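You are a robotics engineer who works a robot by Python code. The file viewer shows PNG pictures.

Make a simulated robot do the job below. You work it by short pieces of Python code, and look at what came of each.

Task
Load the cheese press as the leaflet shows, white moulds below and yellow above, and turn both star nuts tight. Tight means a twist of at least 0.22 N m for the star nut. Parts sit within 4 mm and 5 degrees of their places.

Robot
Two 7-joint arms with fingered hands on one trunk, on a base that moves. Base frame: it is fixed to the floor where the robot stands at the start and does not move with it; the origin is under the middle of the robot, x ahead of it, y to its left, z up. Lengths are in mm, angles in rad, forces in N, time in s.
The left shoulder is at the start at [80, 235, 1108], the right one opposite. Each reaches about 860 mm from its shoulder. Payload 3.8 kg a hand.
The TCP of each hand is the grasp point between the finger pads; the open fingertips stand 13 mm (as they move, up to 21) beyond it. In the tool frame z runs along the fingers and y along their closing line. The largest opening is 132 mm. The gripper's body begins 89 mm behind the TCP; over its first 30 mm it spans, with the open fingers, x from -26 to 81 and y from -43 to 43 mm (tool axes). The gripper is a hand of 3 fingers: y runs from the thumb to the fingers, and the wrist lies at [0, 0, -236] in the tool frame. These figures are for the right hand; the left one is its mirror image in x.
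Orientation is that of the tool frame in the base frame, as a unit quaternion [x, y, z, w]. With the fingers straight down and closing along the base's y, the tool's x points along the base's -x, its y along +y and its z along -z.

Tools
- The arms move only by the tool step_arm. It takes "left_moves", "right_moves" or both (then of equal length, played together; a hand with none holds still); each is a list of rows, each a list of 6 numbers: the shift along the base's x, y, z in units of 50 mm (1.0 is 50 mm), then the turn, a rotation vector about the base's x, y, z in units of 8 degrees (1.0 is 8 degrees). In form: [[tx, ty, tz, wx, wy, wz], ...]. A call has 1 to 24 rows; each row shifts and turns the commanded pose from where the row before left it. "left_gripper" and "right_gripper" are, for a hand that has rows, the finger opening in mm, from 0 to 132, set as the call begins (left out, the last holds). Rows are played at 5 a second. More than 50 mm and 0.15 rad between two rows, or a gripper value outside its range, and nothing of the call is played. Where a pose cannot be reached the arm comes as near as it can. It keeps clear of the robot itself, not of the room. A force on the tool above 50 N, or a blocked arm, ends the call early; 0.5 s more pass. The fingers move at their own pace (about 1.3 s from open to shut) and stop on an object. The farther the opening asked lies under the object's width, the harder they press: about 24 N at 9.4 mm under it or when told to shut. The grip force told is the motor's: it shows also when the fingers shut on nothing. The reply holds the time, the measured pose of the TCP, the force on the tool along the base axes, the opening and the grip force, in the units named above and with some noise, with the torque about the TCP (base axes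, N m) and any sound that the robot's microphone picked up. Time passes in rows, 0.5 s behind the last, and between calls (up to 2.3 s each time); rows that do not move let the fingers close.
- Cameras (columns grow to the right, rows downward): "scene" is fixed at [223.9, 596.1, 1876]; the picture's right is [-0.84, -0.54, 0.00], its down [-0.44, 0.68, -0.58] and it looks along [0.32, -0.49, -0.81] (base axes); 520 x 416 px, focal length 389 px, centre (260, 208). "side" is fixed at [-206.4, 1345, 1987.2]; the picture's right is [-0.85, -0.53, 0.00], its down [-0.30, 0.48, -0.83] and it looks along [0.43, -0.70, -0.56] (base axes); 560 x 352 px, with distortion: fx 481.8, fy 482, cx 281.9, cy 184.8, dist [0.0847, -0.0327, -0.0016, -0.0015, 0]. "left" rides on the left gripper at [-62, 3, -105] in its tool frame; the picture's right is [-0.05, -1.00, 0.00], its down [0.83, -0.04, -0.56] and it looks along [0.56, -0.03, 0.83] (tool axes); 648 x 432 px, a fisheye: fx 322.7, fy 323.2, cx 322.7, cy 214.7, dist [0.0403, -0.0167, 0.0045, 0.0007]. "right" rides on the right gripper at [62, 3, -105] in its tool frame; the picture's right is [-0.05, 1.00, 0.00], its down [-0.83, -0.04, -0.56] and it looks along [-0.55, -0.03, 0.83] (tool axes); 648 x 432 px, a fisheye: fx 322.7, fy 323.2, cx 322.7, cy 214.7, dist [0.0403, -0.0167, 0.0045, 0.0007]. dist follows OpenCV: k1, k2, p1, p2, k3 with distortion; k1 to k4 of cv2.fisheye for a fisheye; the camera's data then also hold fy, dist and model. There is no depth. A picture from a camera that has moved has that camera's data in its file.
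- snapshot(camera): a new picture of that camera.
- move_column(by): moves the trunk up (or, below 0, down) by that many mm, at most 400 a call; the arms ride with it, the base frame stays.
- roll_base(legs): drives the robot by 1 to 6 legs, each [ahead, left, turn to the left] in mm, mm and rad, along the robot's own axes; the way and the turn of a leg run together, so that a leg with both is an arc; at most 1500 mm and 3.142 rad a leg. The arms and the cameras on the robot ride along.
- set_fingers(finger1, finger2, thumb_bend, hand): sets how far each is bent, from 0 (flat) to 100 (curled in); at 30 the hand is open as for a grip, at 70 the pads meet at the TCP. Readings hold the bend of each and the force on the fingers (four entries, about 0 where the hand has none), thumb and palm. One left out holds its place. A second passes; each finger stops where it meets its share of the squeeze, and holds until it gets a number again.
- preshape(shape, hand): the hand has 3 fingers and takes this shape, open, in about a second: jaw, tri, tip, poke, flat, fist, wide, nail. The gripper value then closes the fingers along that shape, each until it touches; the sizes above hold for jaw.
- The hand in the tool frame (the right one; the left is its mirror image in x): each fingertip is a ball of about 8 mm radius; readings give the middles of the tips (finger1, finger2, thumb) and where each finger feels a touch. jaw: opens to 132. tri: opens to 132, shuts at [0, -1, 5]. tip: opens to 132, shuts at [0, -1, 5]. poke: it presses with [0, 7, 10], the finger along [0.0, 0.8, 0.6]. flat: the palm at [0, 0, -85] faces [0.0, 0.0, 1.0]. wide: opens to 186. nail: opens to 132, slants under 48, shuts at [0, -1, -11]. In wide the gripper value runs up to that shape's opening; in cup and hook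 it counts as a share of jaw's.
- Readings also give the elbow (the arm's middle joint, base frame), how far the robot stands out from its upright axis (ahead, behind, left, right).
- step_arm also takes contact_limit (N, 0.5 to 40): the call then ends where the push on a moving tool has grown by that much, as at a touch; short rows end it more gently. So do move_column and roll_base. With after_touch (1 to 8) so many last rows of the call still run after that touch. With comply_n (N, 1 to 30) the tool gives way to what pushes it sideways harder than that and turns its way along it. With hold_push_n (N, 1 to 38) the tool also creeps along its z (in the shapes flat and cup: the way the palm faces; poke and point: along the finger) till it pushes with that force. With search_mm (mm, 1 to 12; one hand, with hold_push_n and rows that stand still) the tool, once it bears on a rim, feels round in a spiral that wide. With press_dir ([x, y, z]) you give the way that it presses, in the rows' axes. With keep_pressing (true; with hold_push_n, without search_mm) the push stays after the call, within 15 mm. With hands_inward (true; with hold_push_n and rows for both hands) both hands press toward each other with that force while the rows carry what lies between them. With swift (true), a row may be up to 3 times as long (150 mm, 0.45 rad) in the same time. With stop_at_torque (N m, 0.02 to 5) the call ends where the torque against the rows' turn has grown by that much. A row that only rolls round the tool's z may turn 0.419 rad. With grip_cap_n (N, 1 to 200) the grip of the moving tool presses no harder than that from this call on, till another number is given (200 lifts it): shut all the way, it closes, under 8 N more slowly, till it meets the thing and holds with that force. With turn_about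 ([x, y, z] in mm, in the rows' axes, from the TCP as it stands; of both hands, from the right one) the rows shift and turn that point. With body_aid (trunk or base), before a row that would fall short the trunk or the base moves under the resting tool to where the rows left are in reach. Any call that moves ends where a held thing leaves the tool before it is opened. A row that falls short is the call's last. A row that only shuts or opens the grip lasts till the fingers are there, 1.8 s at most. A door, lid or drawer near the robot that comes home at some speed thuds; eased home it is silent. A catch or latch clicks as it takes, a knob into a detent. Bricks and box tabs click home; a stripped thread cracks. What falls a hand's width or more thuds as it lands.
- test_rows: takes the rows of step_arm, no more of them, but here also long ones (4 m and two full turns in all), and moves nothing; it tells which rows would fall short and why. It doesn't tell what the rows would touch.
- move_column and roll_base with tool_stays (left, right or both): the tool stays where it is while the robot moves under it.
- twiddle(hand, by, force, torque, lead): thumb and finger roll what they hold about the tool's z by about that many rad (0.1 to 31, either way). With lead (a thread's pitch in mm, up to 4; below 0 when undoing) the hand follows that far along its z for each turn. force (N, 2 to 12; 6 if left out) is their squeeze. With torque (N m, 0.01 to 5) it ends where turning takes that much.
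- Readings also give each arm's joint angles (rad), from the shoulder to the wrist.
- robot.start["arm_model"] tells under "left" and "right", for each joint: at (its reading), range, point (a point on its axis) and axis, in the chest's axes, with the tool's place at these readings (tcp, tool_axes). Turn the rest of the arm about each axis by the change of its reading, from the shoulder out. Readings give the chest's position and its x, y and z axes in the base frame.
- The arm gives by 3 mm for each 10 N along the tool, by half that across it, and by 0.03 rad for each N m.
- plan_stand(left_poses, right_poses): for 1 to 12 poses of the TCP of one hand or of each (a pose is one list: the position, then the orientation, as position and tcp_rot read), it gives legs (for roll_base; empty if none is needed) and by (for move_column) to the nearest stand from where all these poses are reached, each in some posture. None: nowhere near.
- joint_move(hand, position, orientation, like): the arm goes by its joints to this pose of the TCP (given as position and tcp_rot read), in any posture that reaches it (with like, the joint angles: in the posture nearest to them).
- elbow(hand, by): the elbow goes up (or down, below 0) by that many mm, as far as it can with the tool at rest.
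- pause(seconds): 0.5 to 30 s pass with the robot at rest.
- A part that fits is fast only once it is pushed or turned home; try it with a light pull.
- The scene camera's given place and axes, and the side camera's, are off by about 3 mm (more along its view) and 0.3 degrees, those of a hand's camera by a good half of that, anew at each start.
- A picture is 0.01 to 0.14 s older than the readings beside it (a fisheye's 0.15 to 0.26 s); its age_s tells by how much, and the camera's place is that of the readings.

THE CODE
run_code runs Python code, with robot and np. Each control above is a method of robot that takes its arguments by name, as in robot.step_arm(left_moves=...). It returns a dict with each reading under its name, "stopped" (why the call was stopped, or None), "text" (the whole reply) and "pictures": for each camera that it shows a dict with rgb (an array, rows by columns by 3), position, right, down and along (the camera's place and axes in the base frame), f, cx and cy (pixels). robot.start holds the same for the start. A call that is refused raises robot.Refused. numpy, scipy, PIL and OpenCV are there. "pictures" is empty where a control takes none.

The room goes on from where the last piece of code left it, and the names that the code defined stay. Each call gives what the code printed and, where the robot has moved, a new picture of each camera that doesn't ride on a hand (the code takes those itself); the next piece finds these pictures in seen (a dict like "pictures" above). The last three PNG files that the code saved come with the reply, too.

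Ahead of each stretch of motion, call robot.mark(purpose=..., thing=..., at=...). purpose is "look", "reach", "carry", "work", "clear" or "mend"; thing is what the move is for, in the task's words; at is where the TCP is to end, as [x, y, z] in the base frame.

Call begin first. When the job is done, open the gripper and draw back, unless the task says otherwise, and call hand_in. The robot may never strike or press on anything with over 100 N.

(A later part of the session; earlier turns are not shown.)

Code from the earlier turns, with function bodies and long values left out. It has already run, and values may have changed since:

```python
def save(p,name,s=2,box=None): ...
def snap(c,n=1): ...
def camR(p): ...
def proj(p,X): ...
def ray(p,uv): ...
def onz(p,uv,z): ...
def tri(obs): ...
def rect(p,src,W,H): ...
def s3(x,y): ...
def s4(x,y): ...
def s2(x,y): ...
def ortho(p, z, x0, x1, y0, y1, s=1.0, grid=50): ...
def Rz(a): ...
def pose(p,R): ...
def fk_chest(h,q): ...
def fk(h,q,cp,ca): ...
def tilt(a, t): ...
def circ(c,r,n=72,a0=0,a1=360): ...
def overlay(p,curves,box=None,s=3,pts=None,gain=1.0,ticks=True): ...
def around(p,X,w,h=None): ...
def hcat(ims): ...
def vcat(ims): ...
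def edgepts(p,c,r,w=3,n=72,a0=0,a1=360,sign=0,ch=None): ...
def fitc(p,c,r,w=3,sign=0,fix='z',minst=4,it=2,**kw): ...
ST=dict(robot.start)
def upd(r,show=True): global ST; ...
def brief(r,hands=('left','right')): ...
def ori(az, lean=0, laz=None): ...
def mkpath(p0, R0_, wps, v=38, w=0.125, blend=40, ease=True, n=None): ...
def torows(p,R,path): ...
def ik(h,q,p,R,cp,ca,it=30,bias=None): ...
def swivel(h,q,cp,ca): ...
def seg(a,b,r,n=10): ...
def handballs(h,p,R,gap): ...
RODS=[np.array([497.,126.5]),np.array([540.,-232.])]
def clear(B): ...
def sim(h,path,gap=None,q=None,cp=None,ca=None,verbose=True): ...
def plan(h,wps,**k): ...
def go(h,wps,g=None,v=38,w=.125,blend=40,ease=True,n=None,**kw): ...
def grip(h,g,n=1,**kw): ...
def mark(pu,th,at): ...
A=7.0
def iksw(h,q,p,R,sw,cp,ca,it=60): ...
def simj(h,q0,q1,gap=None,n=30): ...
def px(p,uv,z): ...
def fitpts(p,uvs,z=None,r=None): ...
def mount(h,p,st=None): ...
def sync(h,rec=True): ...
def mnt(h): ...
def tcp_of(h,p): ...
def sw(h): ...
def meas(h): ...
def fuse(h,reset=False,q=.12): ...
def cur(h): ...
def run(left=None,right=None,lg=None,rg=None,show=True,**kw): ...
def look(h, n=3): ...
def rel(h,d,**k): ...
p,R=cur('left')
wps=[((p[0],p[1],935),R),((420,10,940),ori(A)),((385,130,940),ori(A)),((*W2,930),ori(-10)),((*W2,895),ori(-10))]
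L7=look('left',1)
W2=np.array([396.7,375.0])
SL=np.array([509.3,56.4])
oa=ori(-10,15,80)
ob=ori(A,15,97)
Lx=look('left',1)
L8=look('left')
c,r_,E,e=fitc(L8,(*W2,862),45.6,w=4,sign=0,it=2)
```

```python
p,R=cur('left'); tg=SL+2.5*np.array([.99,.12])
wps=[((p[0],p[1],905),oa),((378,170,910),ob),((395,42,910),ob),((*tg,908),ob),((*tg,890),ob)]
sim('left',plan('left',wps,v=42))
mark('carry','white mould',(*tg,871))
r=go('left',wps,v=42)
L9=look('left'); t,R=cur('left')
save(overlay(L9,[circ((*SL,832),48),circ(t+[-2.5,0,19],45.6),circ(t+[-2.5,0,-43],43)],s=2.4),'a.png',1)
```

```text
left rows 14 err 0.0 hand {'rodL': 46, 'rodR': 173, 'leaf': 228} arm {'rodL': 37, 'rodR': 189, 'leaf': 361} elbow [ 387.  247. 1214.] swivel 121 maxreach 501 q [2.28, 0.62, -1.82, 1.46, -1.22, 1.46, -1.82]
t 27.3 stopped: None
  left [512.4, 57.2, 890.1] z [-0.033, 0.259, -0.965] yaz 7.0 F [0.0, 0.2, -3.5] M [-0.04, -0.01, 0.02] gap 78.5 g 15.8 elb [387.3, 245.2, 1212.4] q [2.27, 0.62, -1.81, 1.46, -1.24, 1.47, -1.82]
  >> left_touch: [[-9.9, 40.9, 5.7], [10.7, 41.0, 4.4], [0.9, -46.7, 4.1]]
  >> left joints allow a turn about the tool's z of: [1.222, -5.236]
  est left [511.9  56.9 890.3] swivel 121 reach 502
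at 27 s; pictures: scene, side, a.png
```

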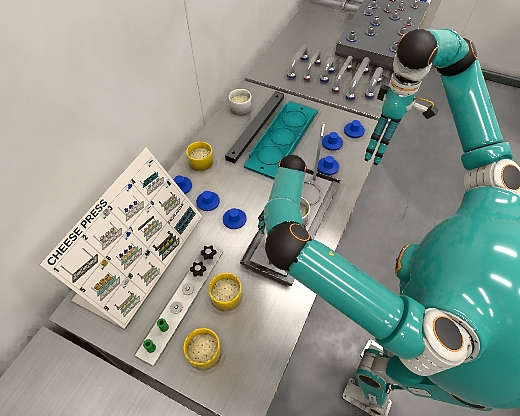

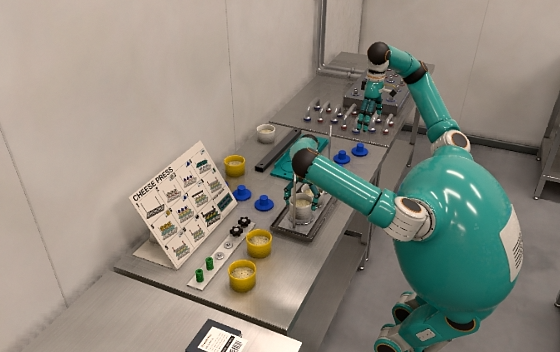

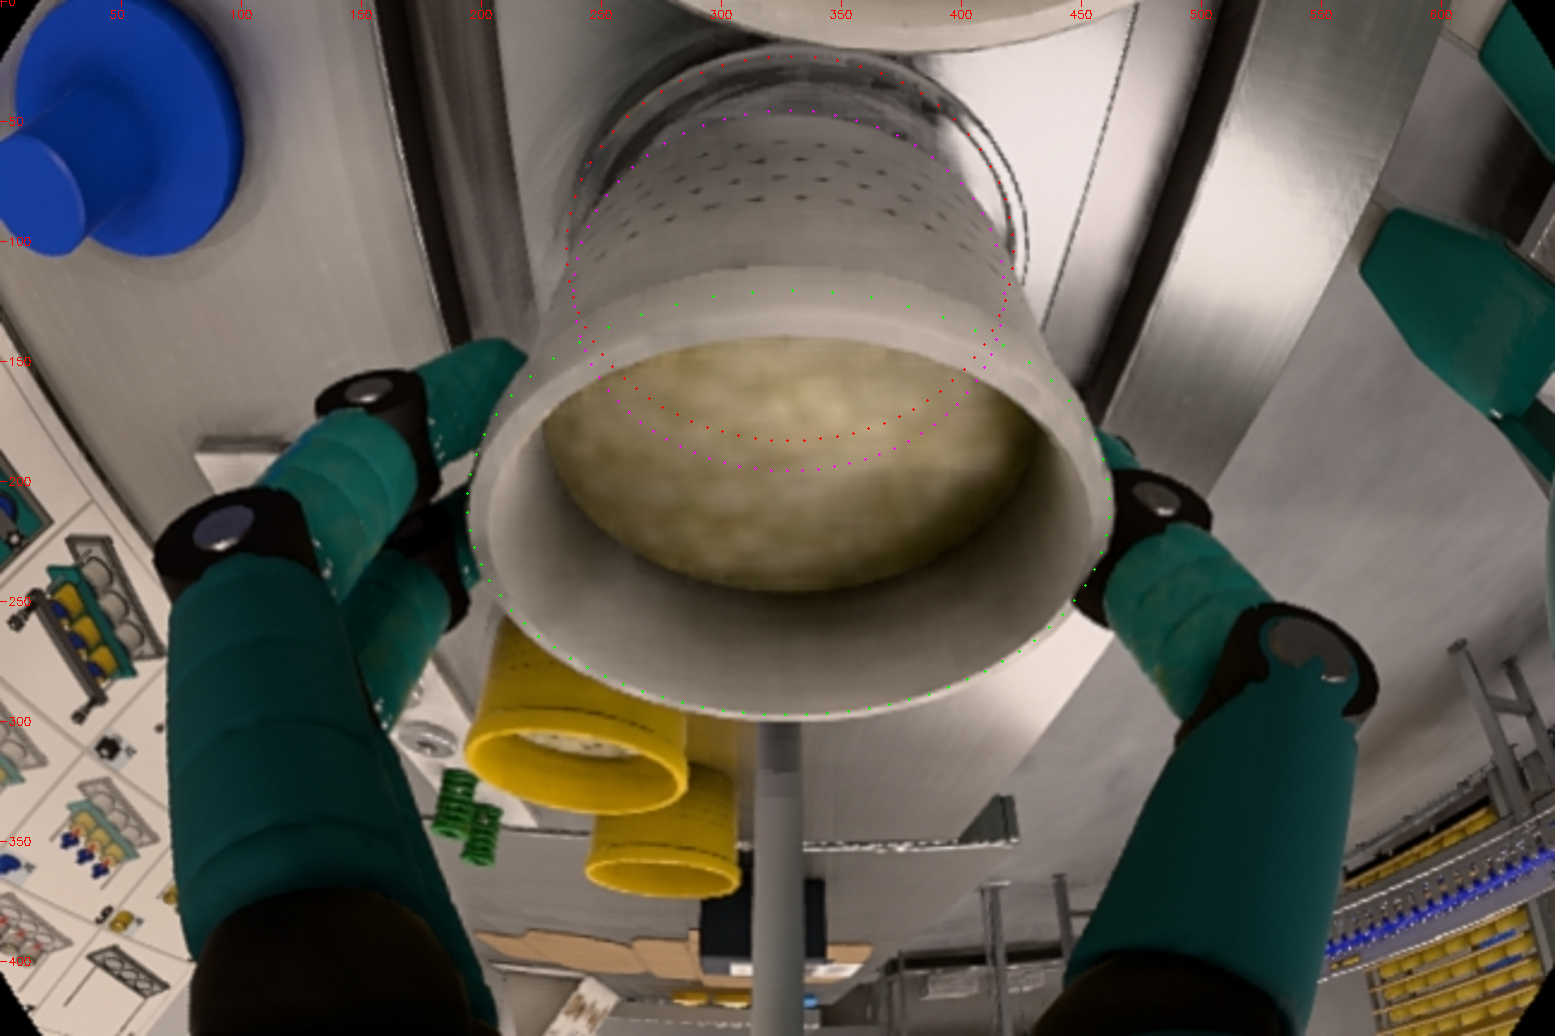

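```python
U=np.array([np.cos(np.radians(A)),np.sin(np.radians(A)),0]); V=np.array([-U[1],U[0],0]); Z=np.array([0,0,1.])
p,R=cur('left'); d=-1.1*U-1.4*V
r=go('left',[(p+d-10*Z,R),(p+d-24*Z,R)],v=6,ease=False,blend=2,contact_limit=3.5)
L6=look('left'); t,R=cur('left')
save(overlay(L6,[],(180,0,480,160),s=5),'a.png',1)
```

```text
t 29.0 stopped: stopped in row 5 (left hand): the force on the tool changed by as much as was asked; the commanded pose now lies on the row's line, as far along as the tool got
  left [511.4, 55.0, 870.5] z [-0.031, 0.258, -0.966] yaz 7.0 F [0.6, -0.6, -2.3] M [0.0, 0.01, -0.01] gap 78.4 g 16.5 elb [390.9, 242.3, 1202.0] q [2.24, 0.61, -1.82, 1.46, -1.26, 1.44, -1.8]
  >> left_touch: [[-10.1, 40.1, 4.1], [10.7, 41.4, 5.0], [1.5, -47.1, 3.3]]
  >> left joints allow a turn about the tool's z of: [1.222, -5.061]
  >> stopped in row 5 (left hand): the force on the tool changed by as much as was asked; the commanded pose now lies on the row's line, as far along as the tool got
  est left [511.2  55.8 870.3] swivel 121 reach 501
at 29 s; pictures: scene, side, a.png
```

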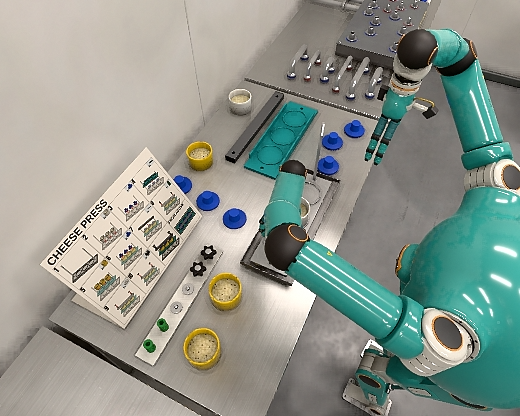

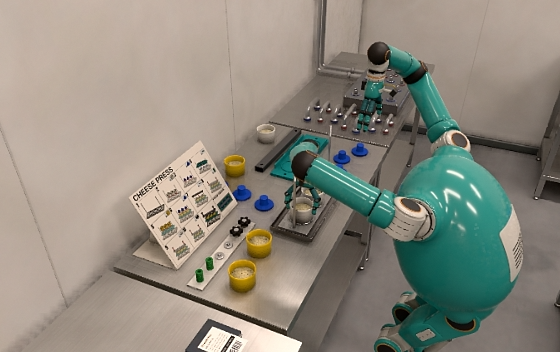

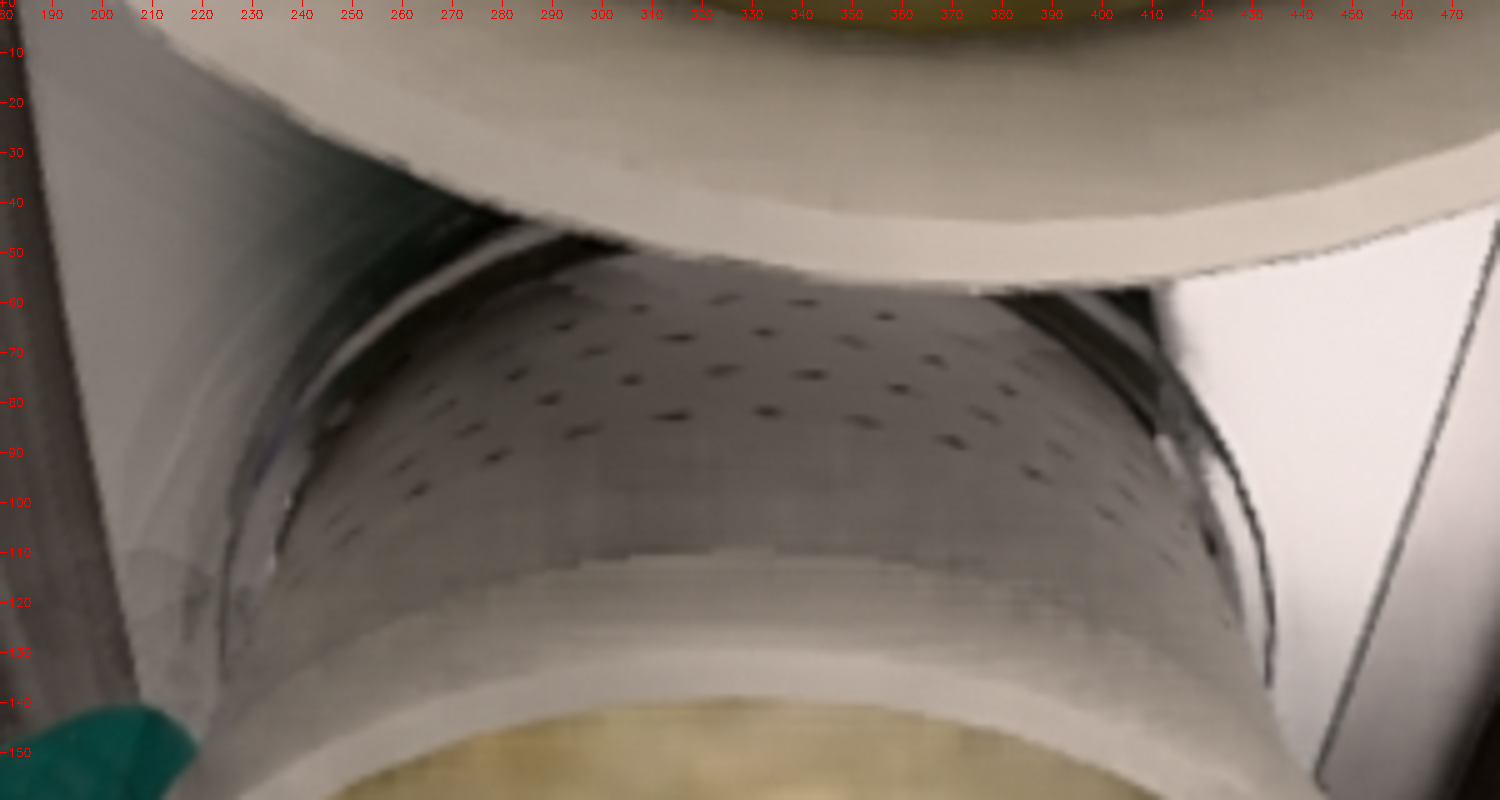

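```python
save(overlay(L6,[circ((522,-52.6,890),45.6),circ((522,-52.6,890),42)],(130,0,560,160),s=3.4),'a.png',1)
sc3=seen['scene']
x,e=fitpts(L6,[(200,0),(240,22),(290,44),(340,55),(390,58),(440,53),(478,42)],890); print(x,e)
x,e=fitpts(L6,[(200,0),(240,22),(290,44),(340,55),(390,58),(440,53),(478,42)],890,45.6); print(x,e)
x,e=fitpts(L9,[(255,0),(290,9),(330,18),(380,22),(420,20),(470,11),(495,1)],890,45.6); print(x,e)
```

```text
[519.7 -54.2  48. ] 0.3035283789052272
[519.9 -53.  893.4] 0.2885381573929209
[523.6 -59.5 915. ] 0.20614122844961713
at 29 s; pictures: a.png
```

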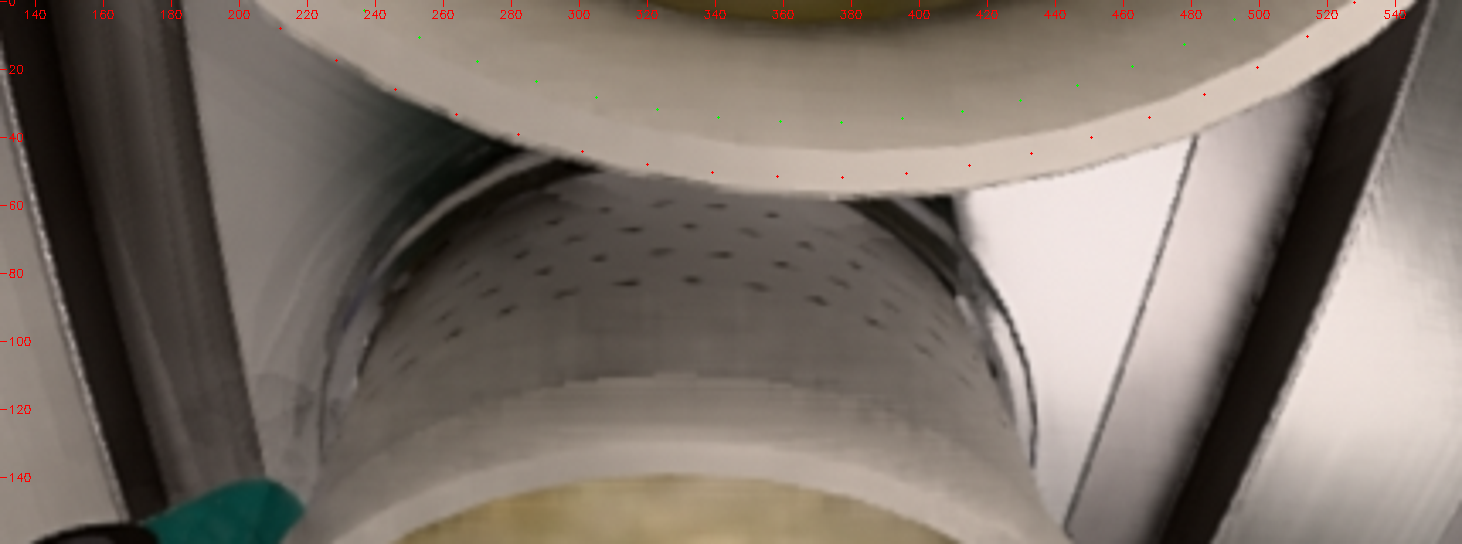

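```python
def T(u,v,z=None):
    p=u*U+v*V
    return p[:2] if z is None else p+z*Z
def uv(p): return np.array([p[0]*U[0]+p[1]*U[1],p[0]*V[0]+p[1]*V[1]])
def chest_at(u,v,hd=A):
    x,y,h0=ST['robot x, y, heading']; R=Rz(hd-np.degrees(h0))
    return R.apply(np.array(ST['chest position'])-[x,y,0])+T(u,v,0),R.apply(np.array(ST['chest axes'])),R,np.array([x,y,0])
SU,SV=185,-275
cpS,caS,RS,o0=chest_at(SU,SV)
p,R=cur('right'); pS=RS.apply(p-o0)+T(SU,SV,0); RSr=RS*R; print('right after move',pS,uv(pS))
W3=np.array([984.6,-427.7]); SR=np.array([535.3,-161.8]); SM=np.array([522.,-52.7]); print(uv(W3),uv(SR),uv(SM),uv(SL),uv(RODS[0]),uv(RODS[1]))
for ln in (20,25):
    og=ori(97,ln,7); op=ori(7,ln,-83)
    pa=mkpath(pS,RSr,[((*(W3-15*U[:2]),930),og),((*W3,842),og)]); q=sim('right',pa,q=ST['right_joint angles'],cp=cpS,ca=caS,gap=108)
    for swv in (None,130,150):
        q1=q if swv is None else iksw('right',q,*pa[-1],swv,cpS,caS)
        pb=mkpath(*pa[-1],[((*(W3-20*U[:2]),920),og),(T(700,-330,990),ori(50,ln,-40)),(T(600,-190,980),op),((*SR,950),op),((*SR,870),op)])
        q2=sim('right',pb,q=q1,cp=cpS,ca=caS,gap=92)
```

```text
right after move [ 578.5 -346.6 1205. ] [ 531.9 -414.5]
[ 925.1 -544.5] [ 511.6 -225.8] [ 511.7 -115.9] [512.4  -6.1] [508.7  65. ] [ 507.7 -296.1]
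right rows 17 err 0.0 hand {'rodL': 420, 'rodR': 105, 'leaf': 434} arm {'rodL': 549, 'rodR': 245, 'leaf': 508} elbow [ 637. -568. 1094.] swivel 95 maxreach 581 q [1.77, 0.89, -1.32, 0.93, 1.45, -1.15, -1.1]
right rows 23 err 0.0 hand {'rodL': 155, 'rodR': 61, 'leaf': 257} arm {'rodL': 168, 'rodR': -7, 'leaf': 343} elbow [ 629. -360. 1126.] swivel 96 maxreach 575 q [2.05, 0.29, -1.41, 1.76, 1.71, -1.78, 1.91]
right rows 23 err 0.0 hand {'rodL': 155, 'rodR': 61, 'leaf': 257} arm {'rodL': 168, 'rodR': 72, 'leaf': 343} elbow [ 506. -283. 1312.] swivel 160 maxreach 575 q [2.81, 0.12, -2.14, 1.75, 2.48, -1.01, 1.47]
right rows 23 err 0.0 hand {'rodL': 155, 'rodR': 61, 'leaf': 257} arm {'rodL': 168, 'rodR': 79, 'leaf': 343} elbow [ 482. -270. 1320.] swivel 167 maxreach 576 q [2.88, 0.06, -2.21, 1.74, 2.62, -0.95, 1.37]
right rows 17 err 0.0 hand {'rodL': 420, 'rodR': 105, 'leaf': 435} arm {'rodL': 549, 'rodR': 254, 'leaf': 510} elbow [ 630. -590. 1094.] swivel 96 maxreach 563 q [1.74, 0.95, -1.33, 1.08, 1.37, -1.07, -0.99]
right rows 23 err 0.0 hand {'rodL': 148, 'rodR': 66, 'leaf': 255} arm {'rodL': 149, 'rodR': -6, 'leaf': 335} elbow [ 621. -342. 1126.] swivel 98 maxreach 556 q [2.07, 0.23, -1.43, 1.68, 1.74, -1.84, 1.9]
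right rows 23 err 0.0 hand {'rodL': 148, 'rodR': 66, 'leaf': 255} arm {'rodL': 149, 'rodR': 68, 'leaf': 335} elbow [ 518. -277. 1292.] swivel 155 maxreach 557 q [2.74, 0.09, -2.08, 1.67, 2.41, -1.16, 1.53]
right rows 23 err 0.0 hand {'rodL': 148, 'rodR': 66, 'leaf': 255} arm {'rodL': 149, 'rodR': 86, 'leaf': 335} elbow [ 474. -254. 1309.] swivel 169 maxreach 558 q [2.88, -0.0, -2.22, 1.67, 2.65, -1.05, 1.35]
at 29 s; pictures: none, as the robot has not moved
```

```python
mark('clear','white mould',(300,480,990))
r=rel('left',(0,0,-1),g=108,ease=False,n=3,show=False); print(ST['left_finger_gap'])
p,R=cur('left')
wps=[((p[0],p[1]-10,945),R),((390,40,960),R),((350,170,980),ori(A+5,8,97)),((300,480,990),ori(A+15))]
sim('left',plan('left',wps,v=45,blend=35))
r=go('left',wps,v=45,blend=35)
sc3=snap('scene',4); sd3=snap('side',4); R1=look('right',6)
save(hcat([overlay(sc3,[],(235,110,350,285),5),overlay(sd3,[],(265,110,360,245),6)]),'b.png',1)
```

```text
108.1
left rows 16 err 0.0 hand {'rodL': 46, 'rodR': 164, 'leaf': 217} arm {'rodL': 39, 'rodR': 184, 'leaf': 365} elbow [  18.  548. 1152.] swivel 83 maxreach 502 q [2.45, 2.31, -1.78, 2.14, -1.34, 1.8, -2.42]
t 34.4 stopped: None
  left [300.1, 480.3, 989.0] z [0.001, -0.006, -1.0] yaz 21.8 F [-0.2, 0.3, -0.4] M [-0.03, -0.03, 0.0] gap 108.1 g 0.2 elb [17.1, 547.5, 1156.3] q [2.44, 2.31, -1.79, 2.14, -1.34, 1.78, -2.43]
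  >> left joints allow a turn about the tool's z of: [0.524, -5.411]
  est left [299.9 480.2 989.3] swivel 84 reach 350
at 34 s; pictures: scene, side, b.png
```

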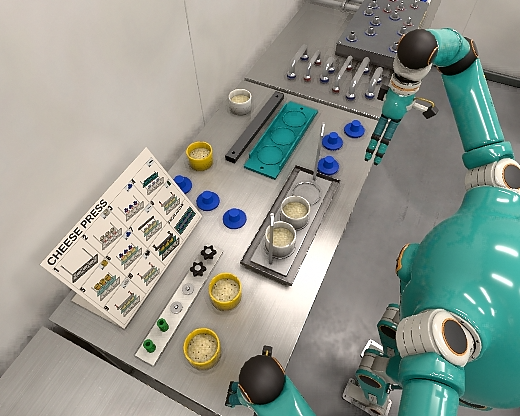

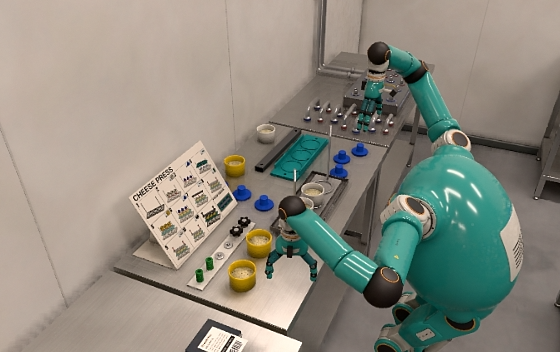

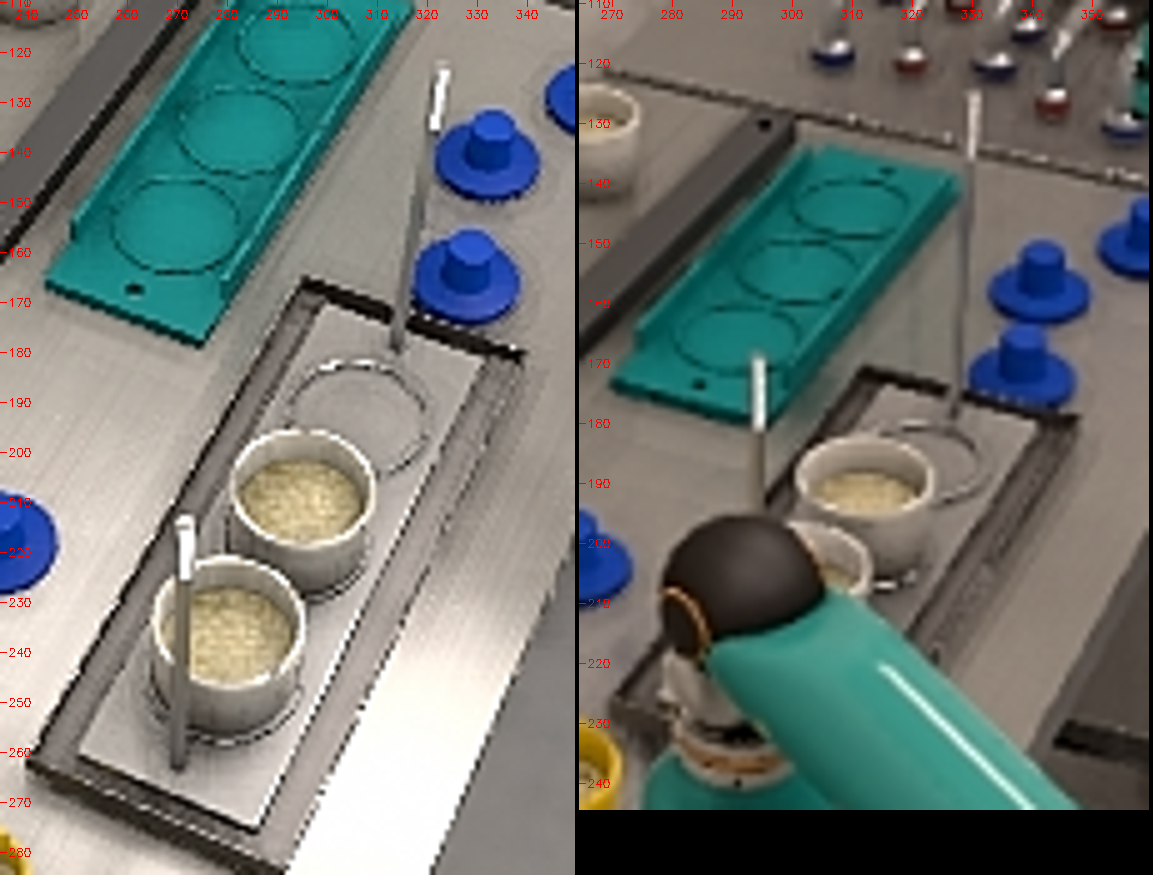

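```python
def drive(u,v,hd=A,**kw):
    x,y,h0=ST['robot x, y, heading']; th=np.radians(hd)-h0
    d=Rz(-np.degrees(h0+th/2)).apply(T(u,v,0)-[x,y,0])
    r=upd(robot.roll_base(legs=[[float(d[0]),float(d[1]),float(th)]],**kw))
    fuse('left',True); fuse('right',True)
    x,y,h0=ST['robot x, y, heading']; print('base',uv([x,y]),np.degrees(h0),ST['chest position'],ST['stands out']); return r
mark('reach','white mould',(*W3,842))
r=drive(SU,SV)
R2=look('right',6); L10=look('left',3)
save(overlay(R2,[circ((*W3,862),45.6),circ((533,-332,850),16),circ((574,-444,850),16),circ((533,-555,850),16)],s=2.4),'a.png',1)
save(overlay(L10,[circ((554,272,862),45.6),circ((510.5,433,862),45.6)],s=2),'b.png',1)
```

```text
t 37.6 stopped: None
  left [449.3, 264.1, 989.7] z [-0.001, -0.002, -1.0] yaz 29.3 F [-0.5, -0.8, -0.3] M [0.04, 0.05, -0.02] gap 108.1 g 0.0 elb [160.9, 295.6, 1155.7] q [2.44, 2.31, -1.78, 2.14, -1.34, 1.78, -2.43]
  right [573.9, -345.0, 1205.4] z [-0.0, 0.002, -1.0] yaz 97.6 F [0.7, -0.4, -0.4] M [0.0, 0.01, 0.01] gap 132.1 g 0.1 elb [550.5, -607.9, 1298.1] q [2.48, 1.18, -1.08, 1.83, 2.32, -1.99, -0.12]
base [ 182.9 -278.6] 7.563042895726867 [246.9, -247.0, 1106.3] [387.0, 280.0, 615.0, 468.0]
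at 38 s; pictures: scene, side, a.png, b.png
```

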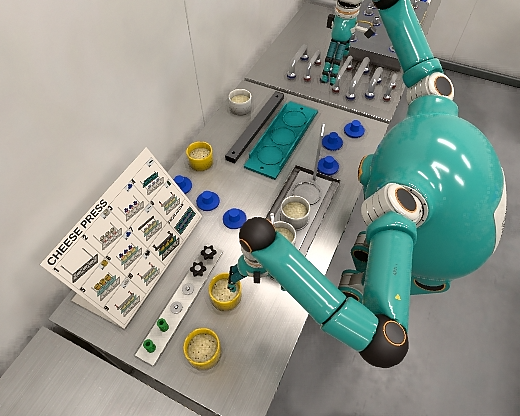

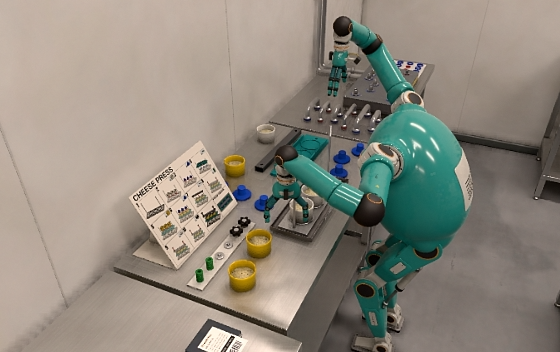

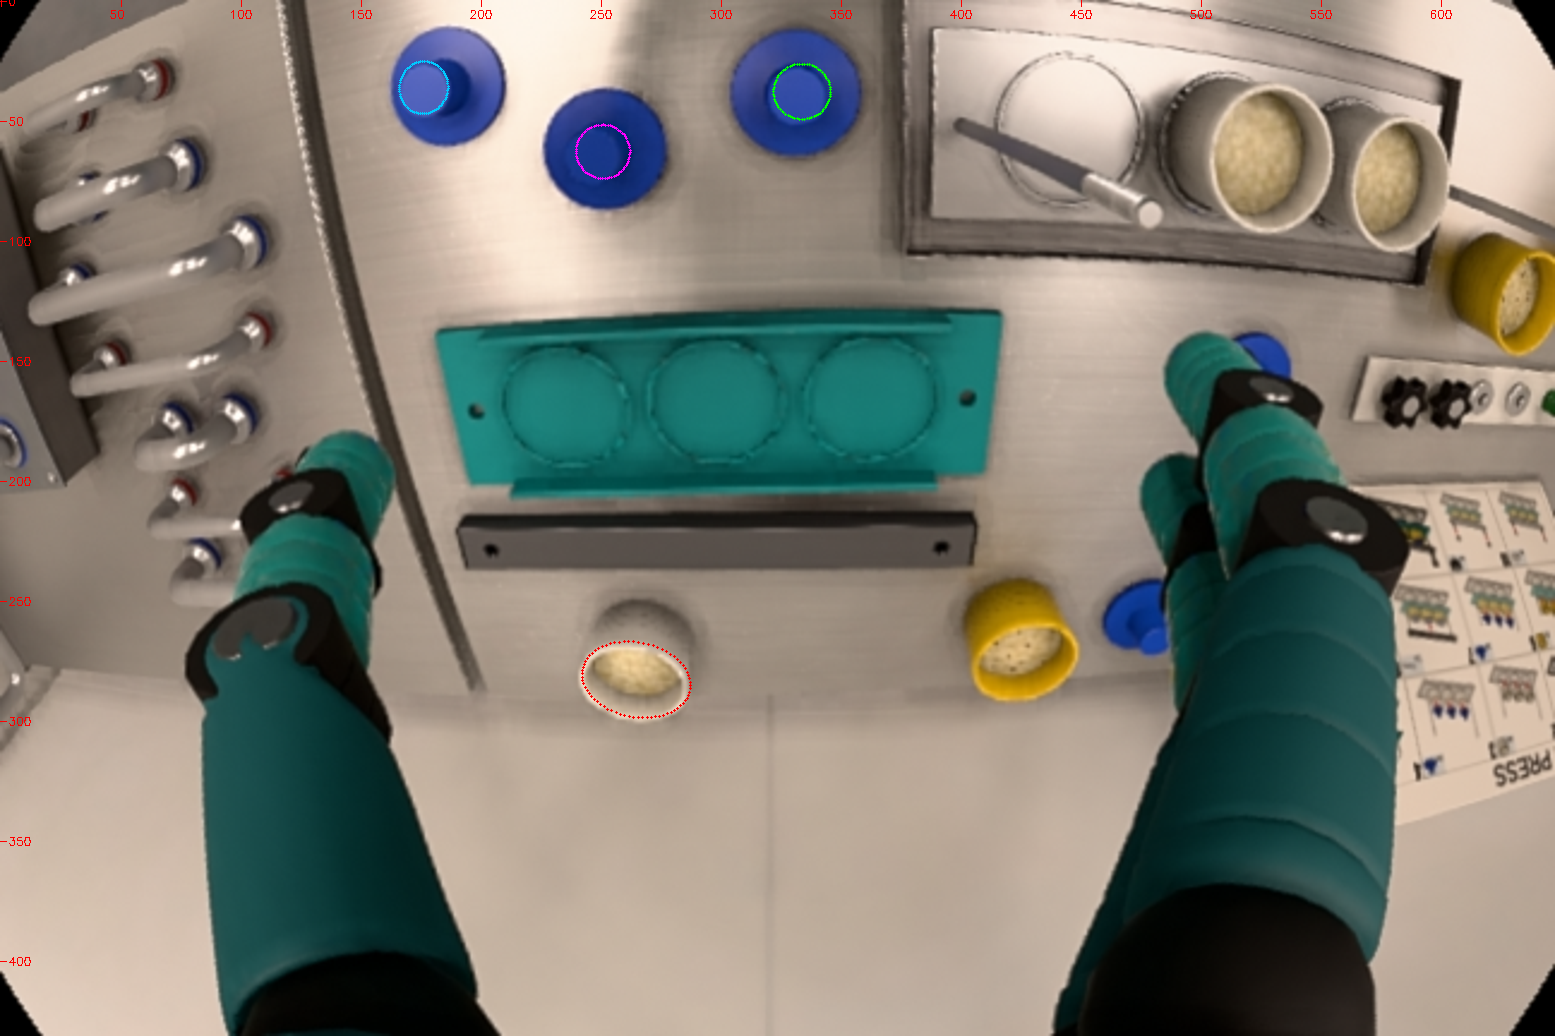

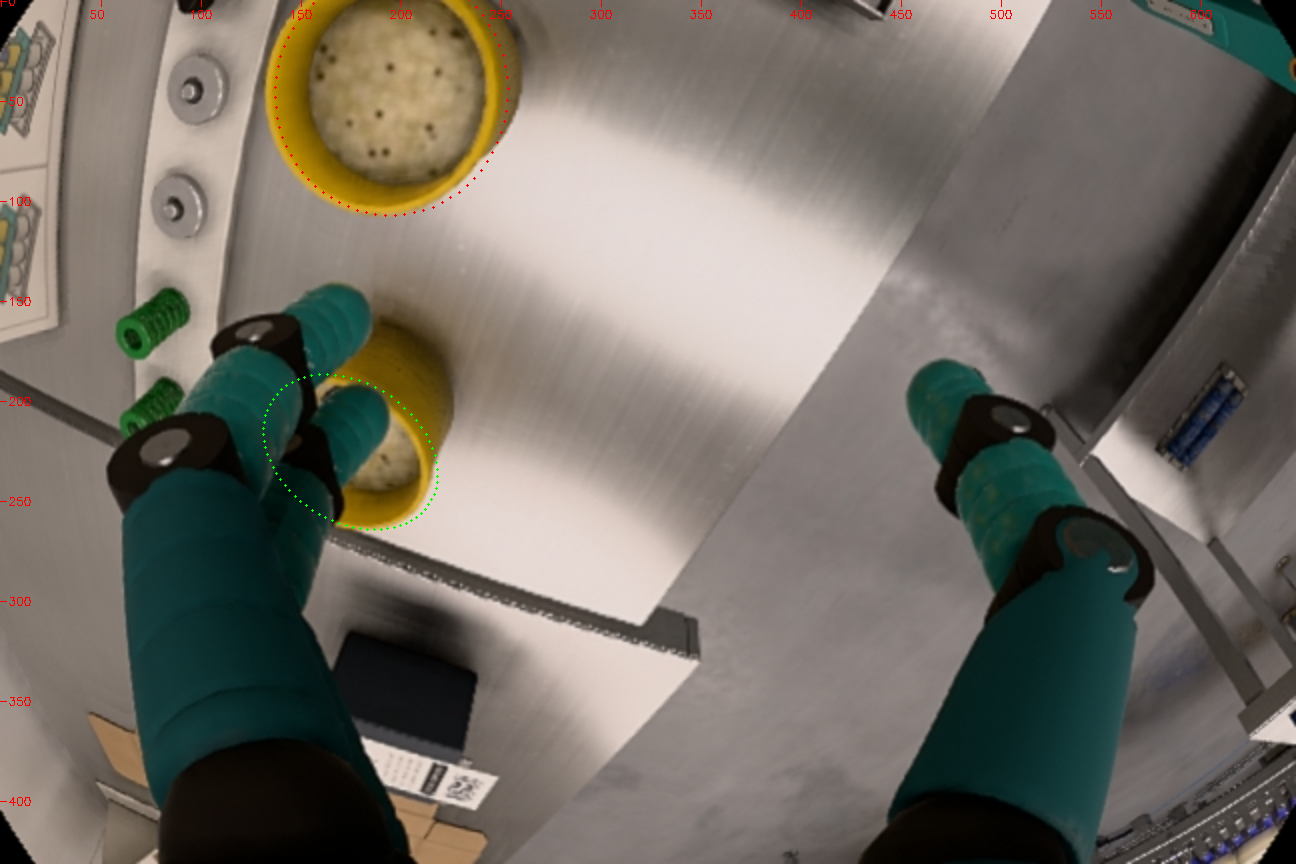

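```python
c,r_,E,e=fitc(R2,(*W3,862),45.6,w=1.5,sign=-1,it=2); print(c,r_,e)
W3=np.array([985.5,-427.5]); LN=24
og=ori(97,LN,7); op=ori(7,LN,-83)
wps=[((*(W3-35*U[:2]),945),og),((*(W3-12*U[:2]),895),og)]
pa=plan('right',wps,v=45); sim('right',pa,gap=108)
print(robot.test_rows(right_moves=torows(*cur('right'),pa+[(np.r_[W3,842],og)]))['text'])
mark('reach','white mould',(*W3,842))
r=go('right',wps,v=45,g=110)
R3=look('right',2)
c,r_,E,e=fitc(R3,(*W3,862),45.6,w=5,sign=0,it=3); print(c,r_,e)
save(overlay(R3,[circ(c,r_),circ((*c[:2],800),43)],s=2),'a.png',1)
```

```text
[ 989.2 -429.9  862. ] 46.4892488631638 0.39594904452303936
right rows 13 err 0.0 hand {'rodL': 419, 'rodR': 102, 'leaf': 438} arm {'rodL': 548, 'rodR': 256, 'leaf': 517} elbow [ 623. -597. 1122.] swivel 94 maxreach 556 q [1.8, 1.01, -1.3, 1.13, 1.41, -1.17, -0.99]
every row is in reach
right fingertips at the last pose, as now bent (base frame): [[968.0, -354.0, 833.0], [990.0, -352.0, 843.0], [997.0, -501.0, 839.0]]
t 40.7 stopped: None
  right [974.3, -430.0, 893.2] z [0.405, 0.046, -0.913] yaz 96.9 F [-1.6, 0.9, 0.3] M [-0.05, -0.01, 0.02] gap 108.2 g 0.1 elb [619.8, -593.4, 1132.3] q [1.85, 1.01, -1.42, 1.12, 1.47, -1.11, -0.98]
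  >> right joints allow a turn about the tool's z of: [4.014, -1.92]
  est right [ 973.7 -429.6  893.9] swivel 99 reach 556
[ 987.9 -429.3  862. ] 47.78687598577806 0.6316112747413172
at 41 s; pictures: scene, side, a.png
```

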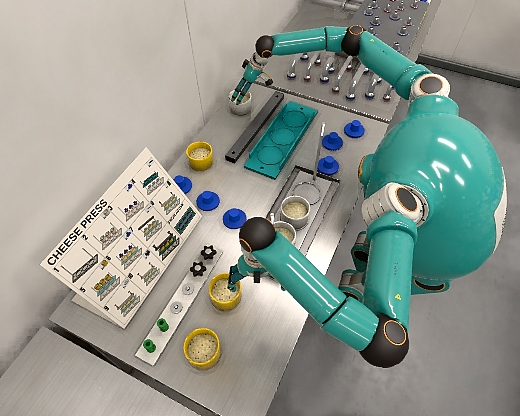

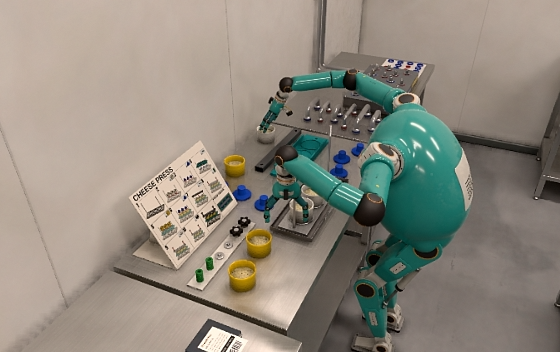

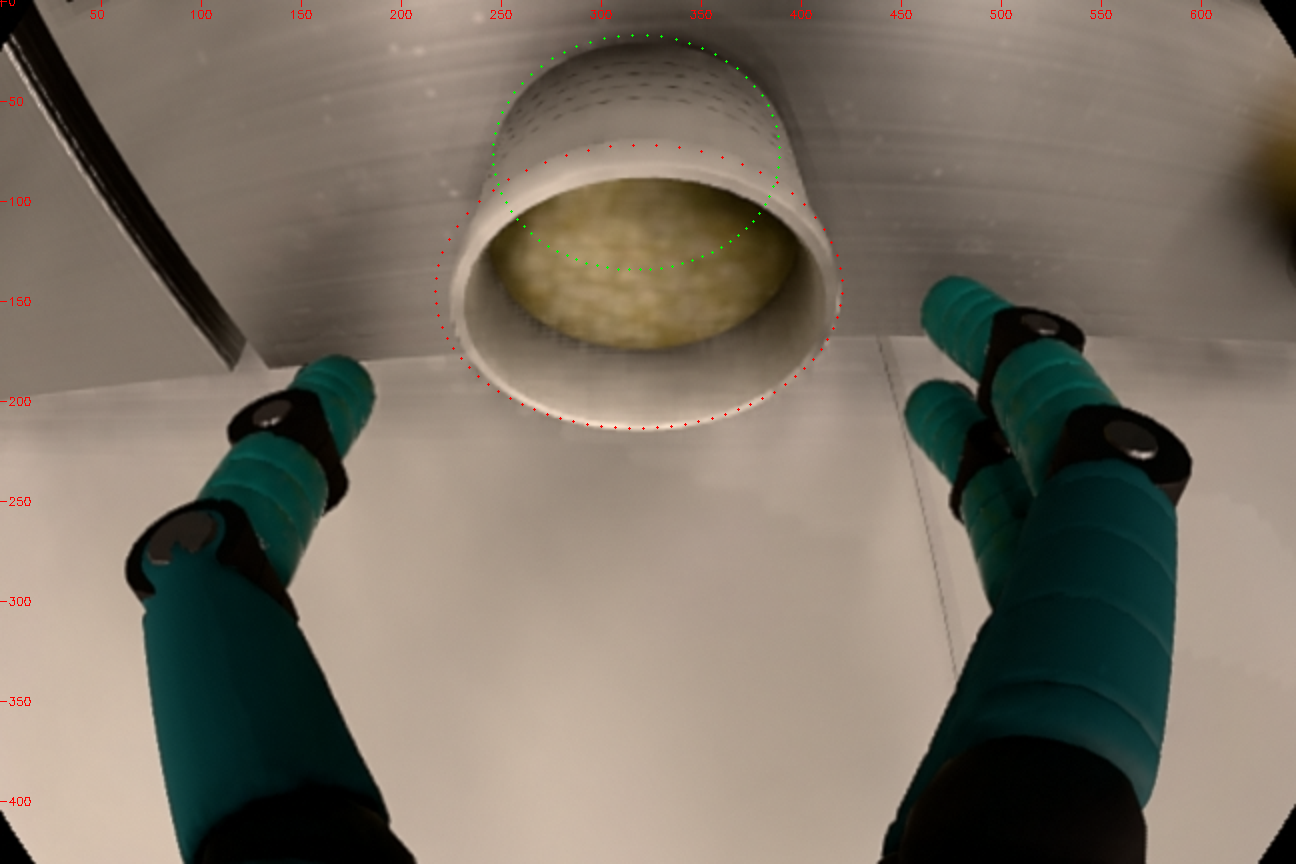

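```python
pts=[s2(*a) for a in [(451,305),(470,240),(540,186),(650,165),(760,190),(822,240),(840,295),(815,362),(740,414),(640,432),(540,415),(475,368)]]
print(fitpts(R3,pts,862),fitpts(R3,pts,862,45.6))
x,_=fitpts(R3,pts,862,45.6)
save(overlay(R3,[circ(x,45.6),circ((*x[:2],x[2]-62),43),circ(x,42)],(200,0,450,240),s=4),'a.png',1)
```

```text
(array([ 991.3, -427.7,   46.8]), np.float64(0.6688293156604246)) (array([ 988.4, -427.9,  864.6]), np.float64(0.6500741672895245))
at 41 s; pictures: a.png
```

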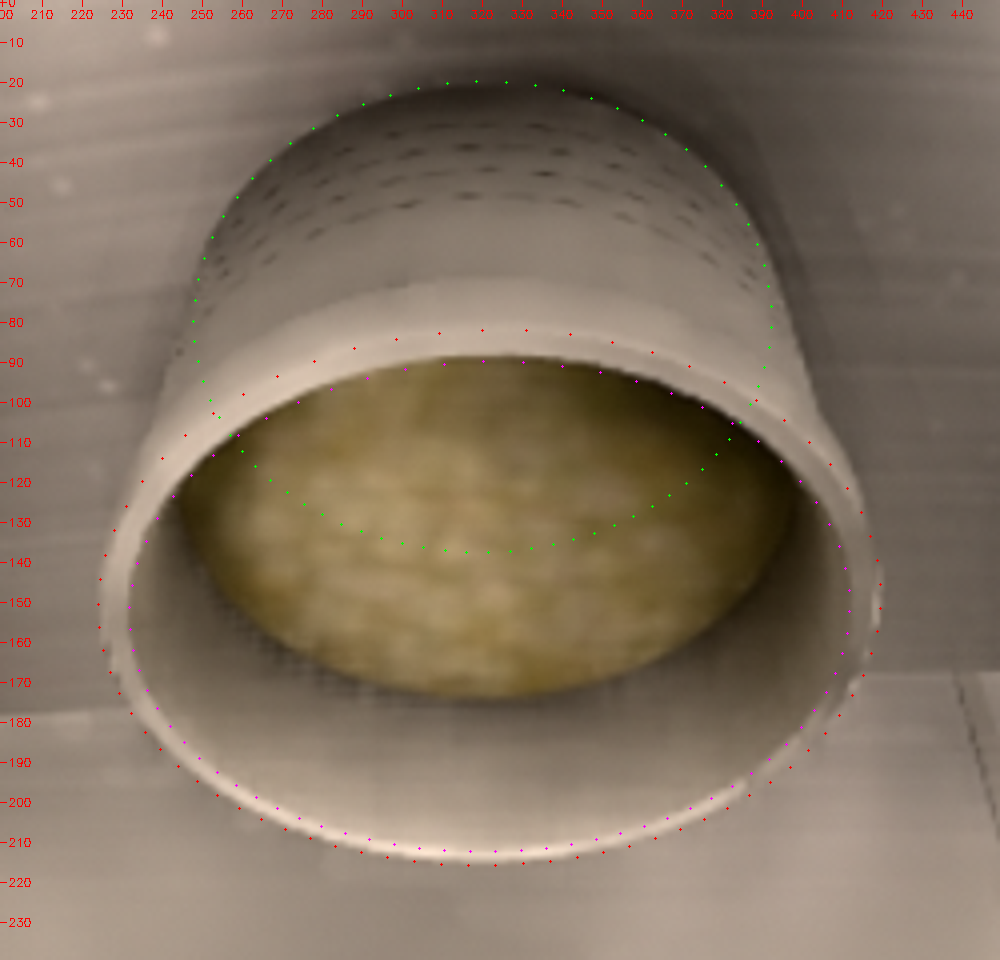

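```python
W3=np.array([988.4,-427.9]); tg=np.r_[W3,843]-2*U+2*V
mark('reach','white mould',tg)
r=go('right',[(tg,og)],v=25)
Rx=look('right',1); c,r_,E,e=fitc(Rx,(*W3,864.6),45.6,w=3,sign=0,it=2); print(c,r_,e)
if not r['stopped'] and np.linalg.norm(c[:2]-W3)<3:
    r=grip('right',0,grip_cap_n=16); fuse('right')
R4=look('right',2)
save(overlay(R4,[circ((*W3,864.6),45.6),circ((*W3,802.6),43)],s=2),'a.png',1)
cp,ca=np.array(ST['chest position']),ST['chest axes']
p,R=cur('right')
for swv in (115,125,135):
    q1=iksw('right',ST['right_joint angles'],p,R,swv,cp,ca); print(fk('right',q1,cp,ca)[2][3])
    pb=mkpath(p,R,[(p-15*U+80*Z,og),(T(700,-330,990),ori(50,LN,-40)),(T(590,-205,975),op),((*SR,945),op),((*SR,870),op)])
    q2=sim('right',pb,q=q1,gap=92)
```

```text
t 41.9 stopped: None
  right [986.9, -423.8, 844.6] z [0.405, 0.046, -0.913] yaz 96.9 F [0.0, -0.8, -0.3] M [-0.01, -0.03, 0.0] gap 108.2 g 0.0 elb [628.6, -578.7, 1100.2] q [1.79, 0.94, -1.4, 1.02, 1.44, -1.05, -1.02]
  >> right joints allow a turn about the tool's z of: [4.014, -1.92]
  est right [ 986.4 -425.1  843.4] swivel 99 reach 570
[ 985.6 -427.6  864.6] 43.97964979832808 0.2172456530883693
t 44.0 stopped: None
  right [986.9, -424.1, 844.4] z [0.405, 0.048, -0.913] yaz 96.9 F [-0.1, -1.6, -0.8] M [-0.02, 0.04, -0.03] gap 78.1 g 16.2 elb [628.6, -578.7, 1100.2] q [1.79, 0.94, -1.4, 1.02, 1.44, -1.05, -1.02]
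  >> left_mean force: [0.12, -0.16, 0.06]
  >> right_mean force: [0.03, -0.24, -0.03]
  >> right_touch: [[9.4, 39.4, 5.1], [-11.7, 41.4, 5.1], [-1.3, -46.8, 4.4]]
  >> right joints allow a turn about the tool's z of: [4.014, -1.92]
[ 632.9 -566.3 1136.4]
right rows 22 err 0.0 hand {'rodL': 152, 'rodR': 60, 'leaf': 267} arm {'rodL': 153, 'rodR': 31, 'leaf': 344} elbow [ 583. -319. 1234.] swivel 129 maxreach 566 q [2.44, 0.24, -1.8, 1.7, 2.06, -1.42, 1.75]
[ 634.  -554.9 1155.8]
right rows 22 err 0.0 hand {'rodL': 152, 'rodR': 60, 'leaf': 267} arm {'rodL': 153, 'rodR': 57, 'leaf': 344} elbow [ 539. -293. 1280.] swivel 147 maxreach 566 q [2.65, 0.16, -2.01, 1.69, 2.29, -1.22, 1.61]
[ 634.6 -540.4 1172.8]
right rows 22 err 0.0 hand {'rodL': 152, 'rodR': 60, 'leaf': 267} arm {'rodL': 153, 'rodR': 83, 'leaf': 344} elbow [ 481. -261. 1309.] swivel 166 maxreach 566 q [2.86, 0.04, -2.21, 1.69, 2.6, -1.04, 1.38]
at 44 s; pictures: scene, side, a.png
```

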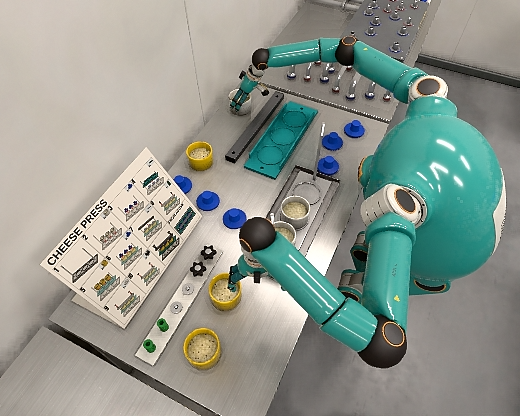

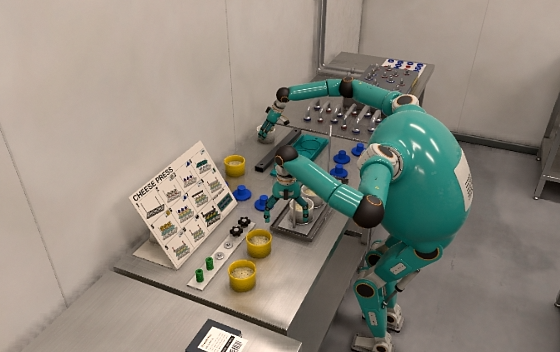

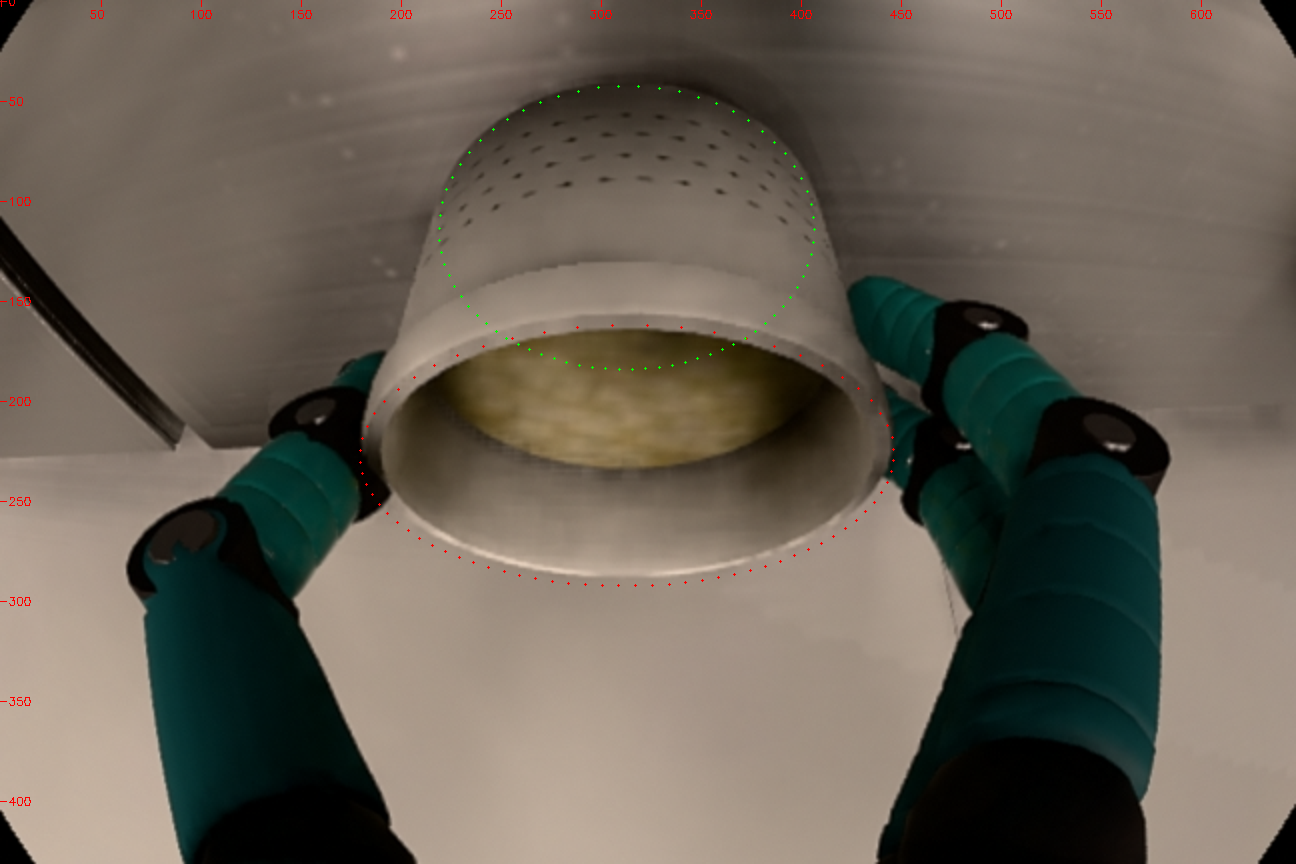

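```python
mark('carry','white mould',(*SR,871))
r=upd(robot.elbow(hand='right',by=55),False); fuse('right'); print(sw('right'),ST['right_elbow'])
p,R=cur('right'); tg=np.r_[SR,0]+2*U+1.5*V
wps=[(p-15*U+80*Z,og),(T(700,-330,990),ori(50,LN,-40)),(T(590,-215,970),op),(tg+945*Z,op),(tg+892*Z,op)]
pa=plan('right',wps,v=42); sim('right',pa)
tx=robot.test_rows(right_moves=torows(*cur('right'),pa))['text']; print(tx)
if tx.startswith('every') and sw('right')[0]>120:
    r=go('right',wps,v=42)
    R5=look('right'); t,R=cur('right'); m=t-2.8*U-1.5*V
    save(overlay(R5,[circ((*SR,832),49.7),circ(m+[0,0,19],45.6),circ(m+[0,0,-43],43)],s=2.4),'a.png',1)
```

```text
(np.float64(122.95840274178273), np.float64(570.0660507782384)) [632.0, -557.1, 1149.8]
right rows 20 err 0.0 hand {'rodL': 151, 'rodR': 59, 'leaf': 276} arm {'rodL': 152, 'rodR': 65, 'leaf': 345} elbow [ 548. -306. 1283.] swivel 142 maxreach 565 q [2.64, 0.22, -1.94, 1.69, 2.26, -1.3, 1.62]
every row is in reach
right fingertips at the last pose, as now bent (base frame): [[581.0, -146.0, 884.0], [585.0, -168.0, 893.0], [485.0, -169.0, 889.0]]
t 49.6 stopped: None
  right [535.8, -160.4, 893.1] z [0.051, -0.403, -0.914] yaz 7.1 F [0.0, -0.4, -3.5] M [0.03, 0.02, 0.03] gap 77.2 g 16.2 elb [563.9, -315.5, 1269.9] q [2.58, 0.25, -1.86, 1.7, 2.19, -1.37, 1.68]
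  >> right_touch: [[9.6, 39.7, 4.6], [-11.1, 40.7, 5.0], [-1.2, -46.7, 3.6]]
  >> right joints allow a turn about the tool's z of: [1.745, -4.887]
  est right [ 536.9 -160.   892.1] swivel 137 reach 454
at 50 s; pictures: scene, side, a.png
```

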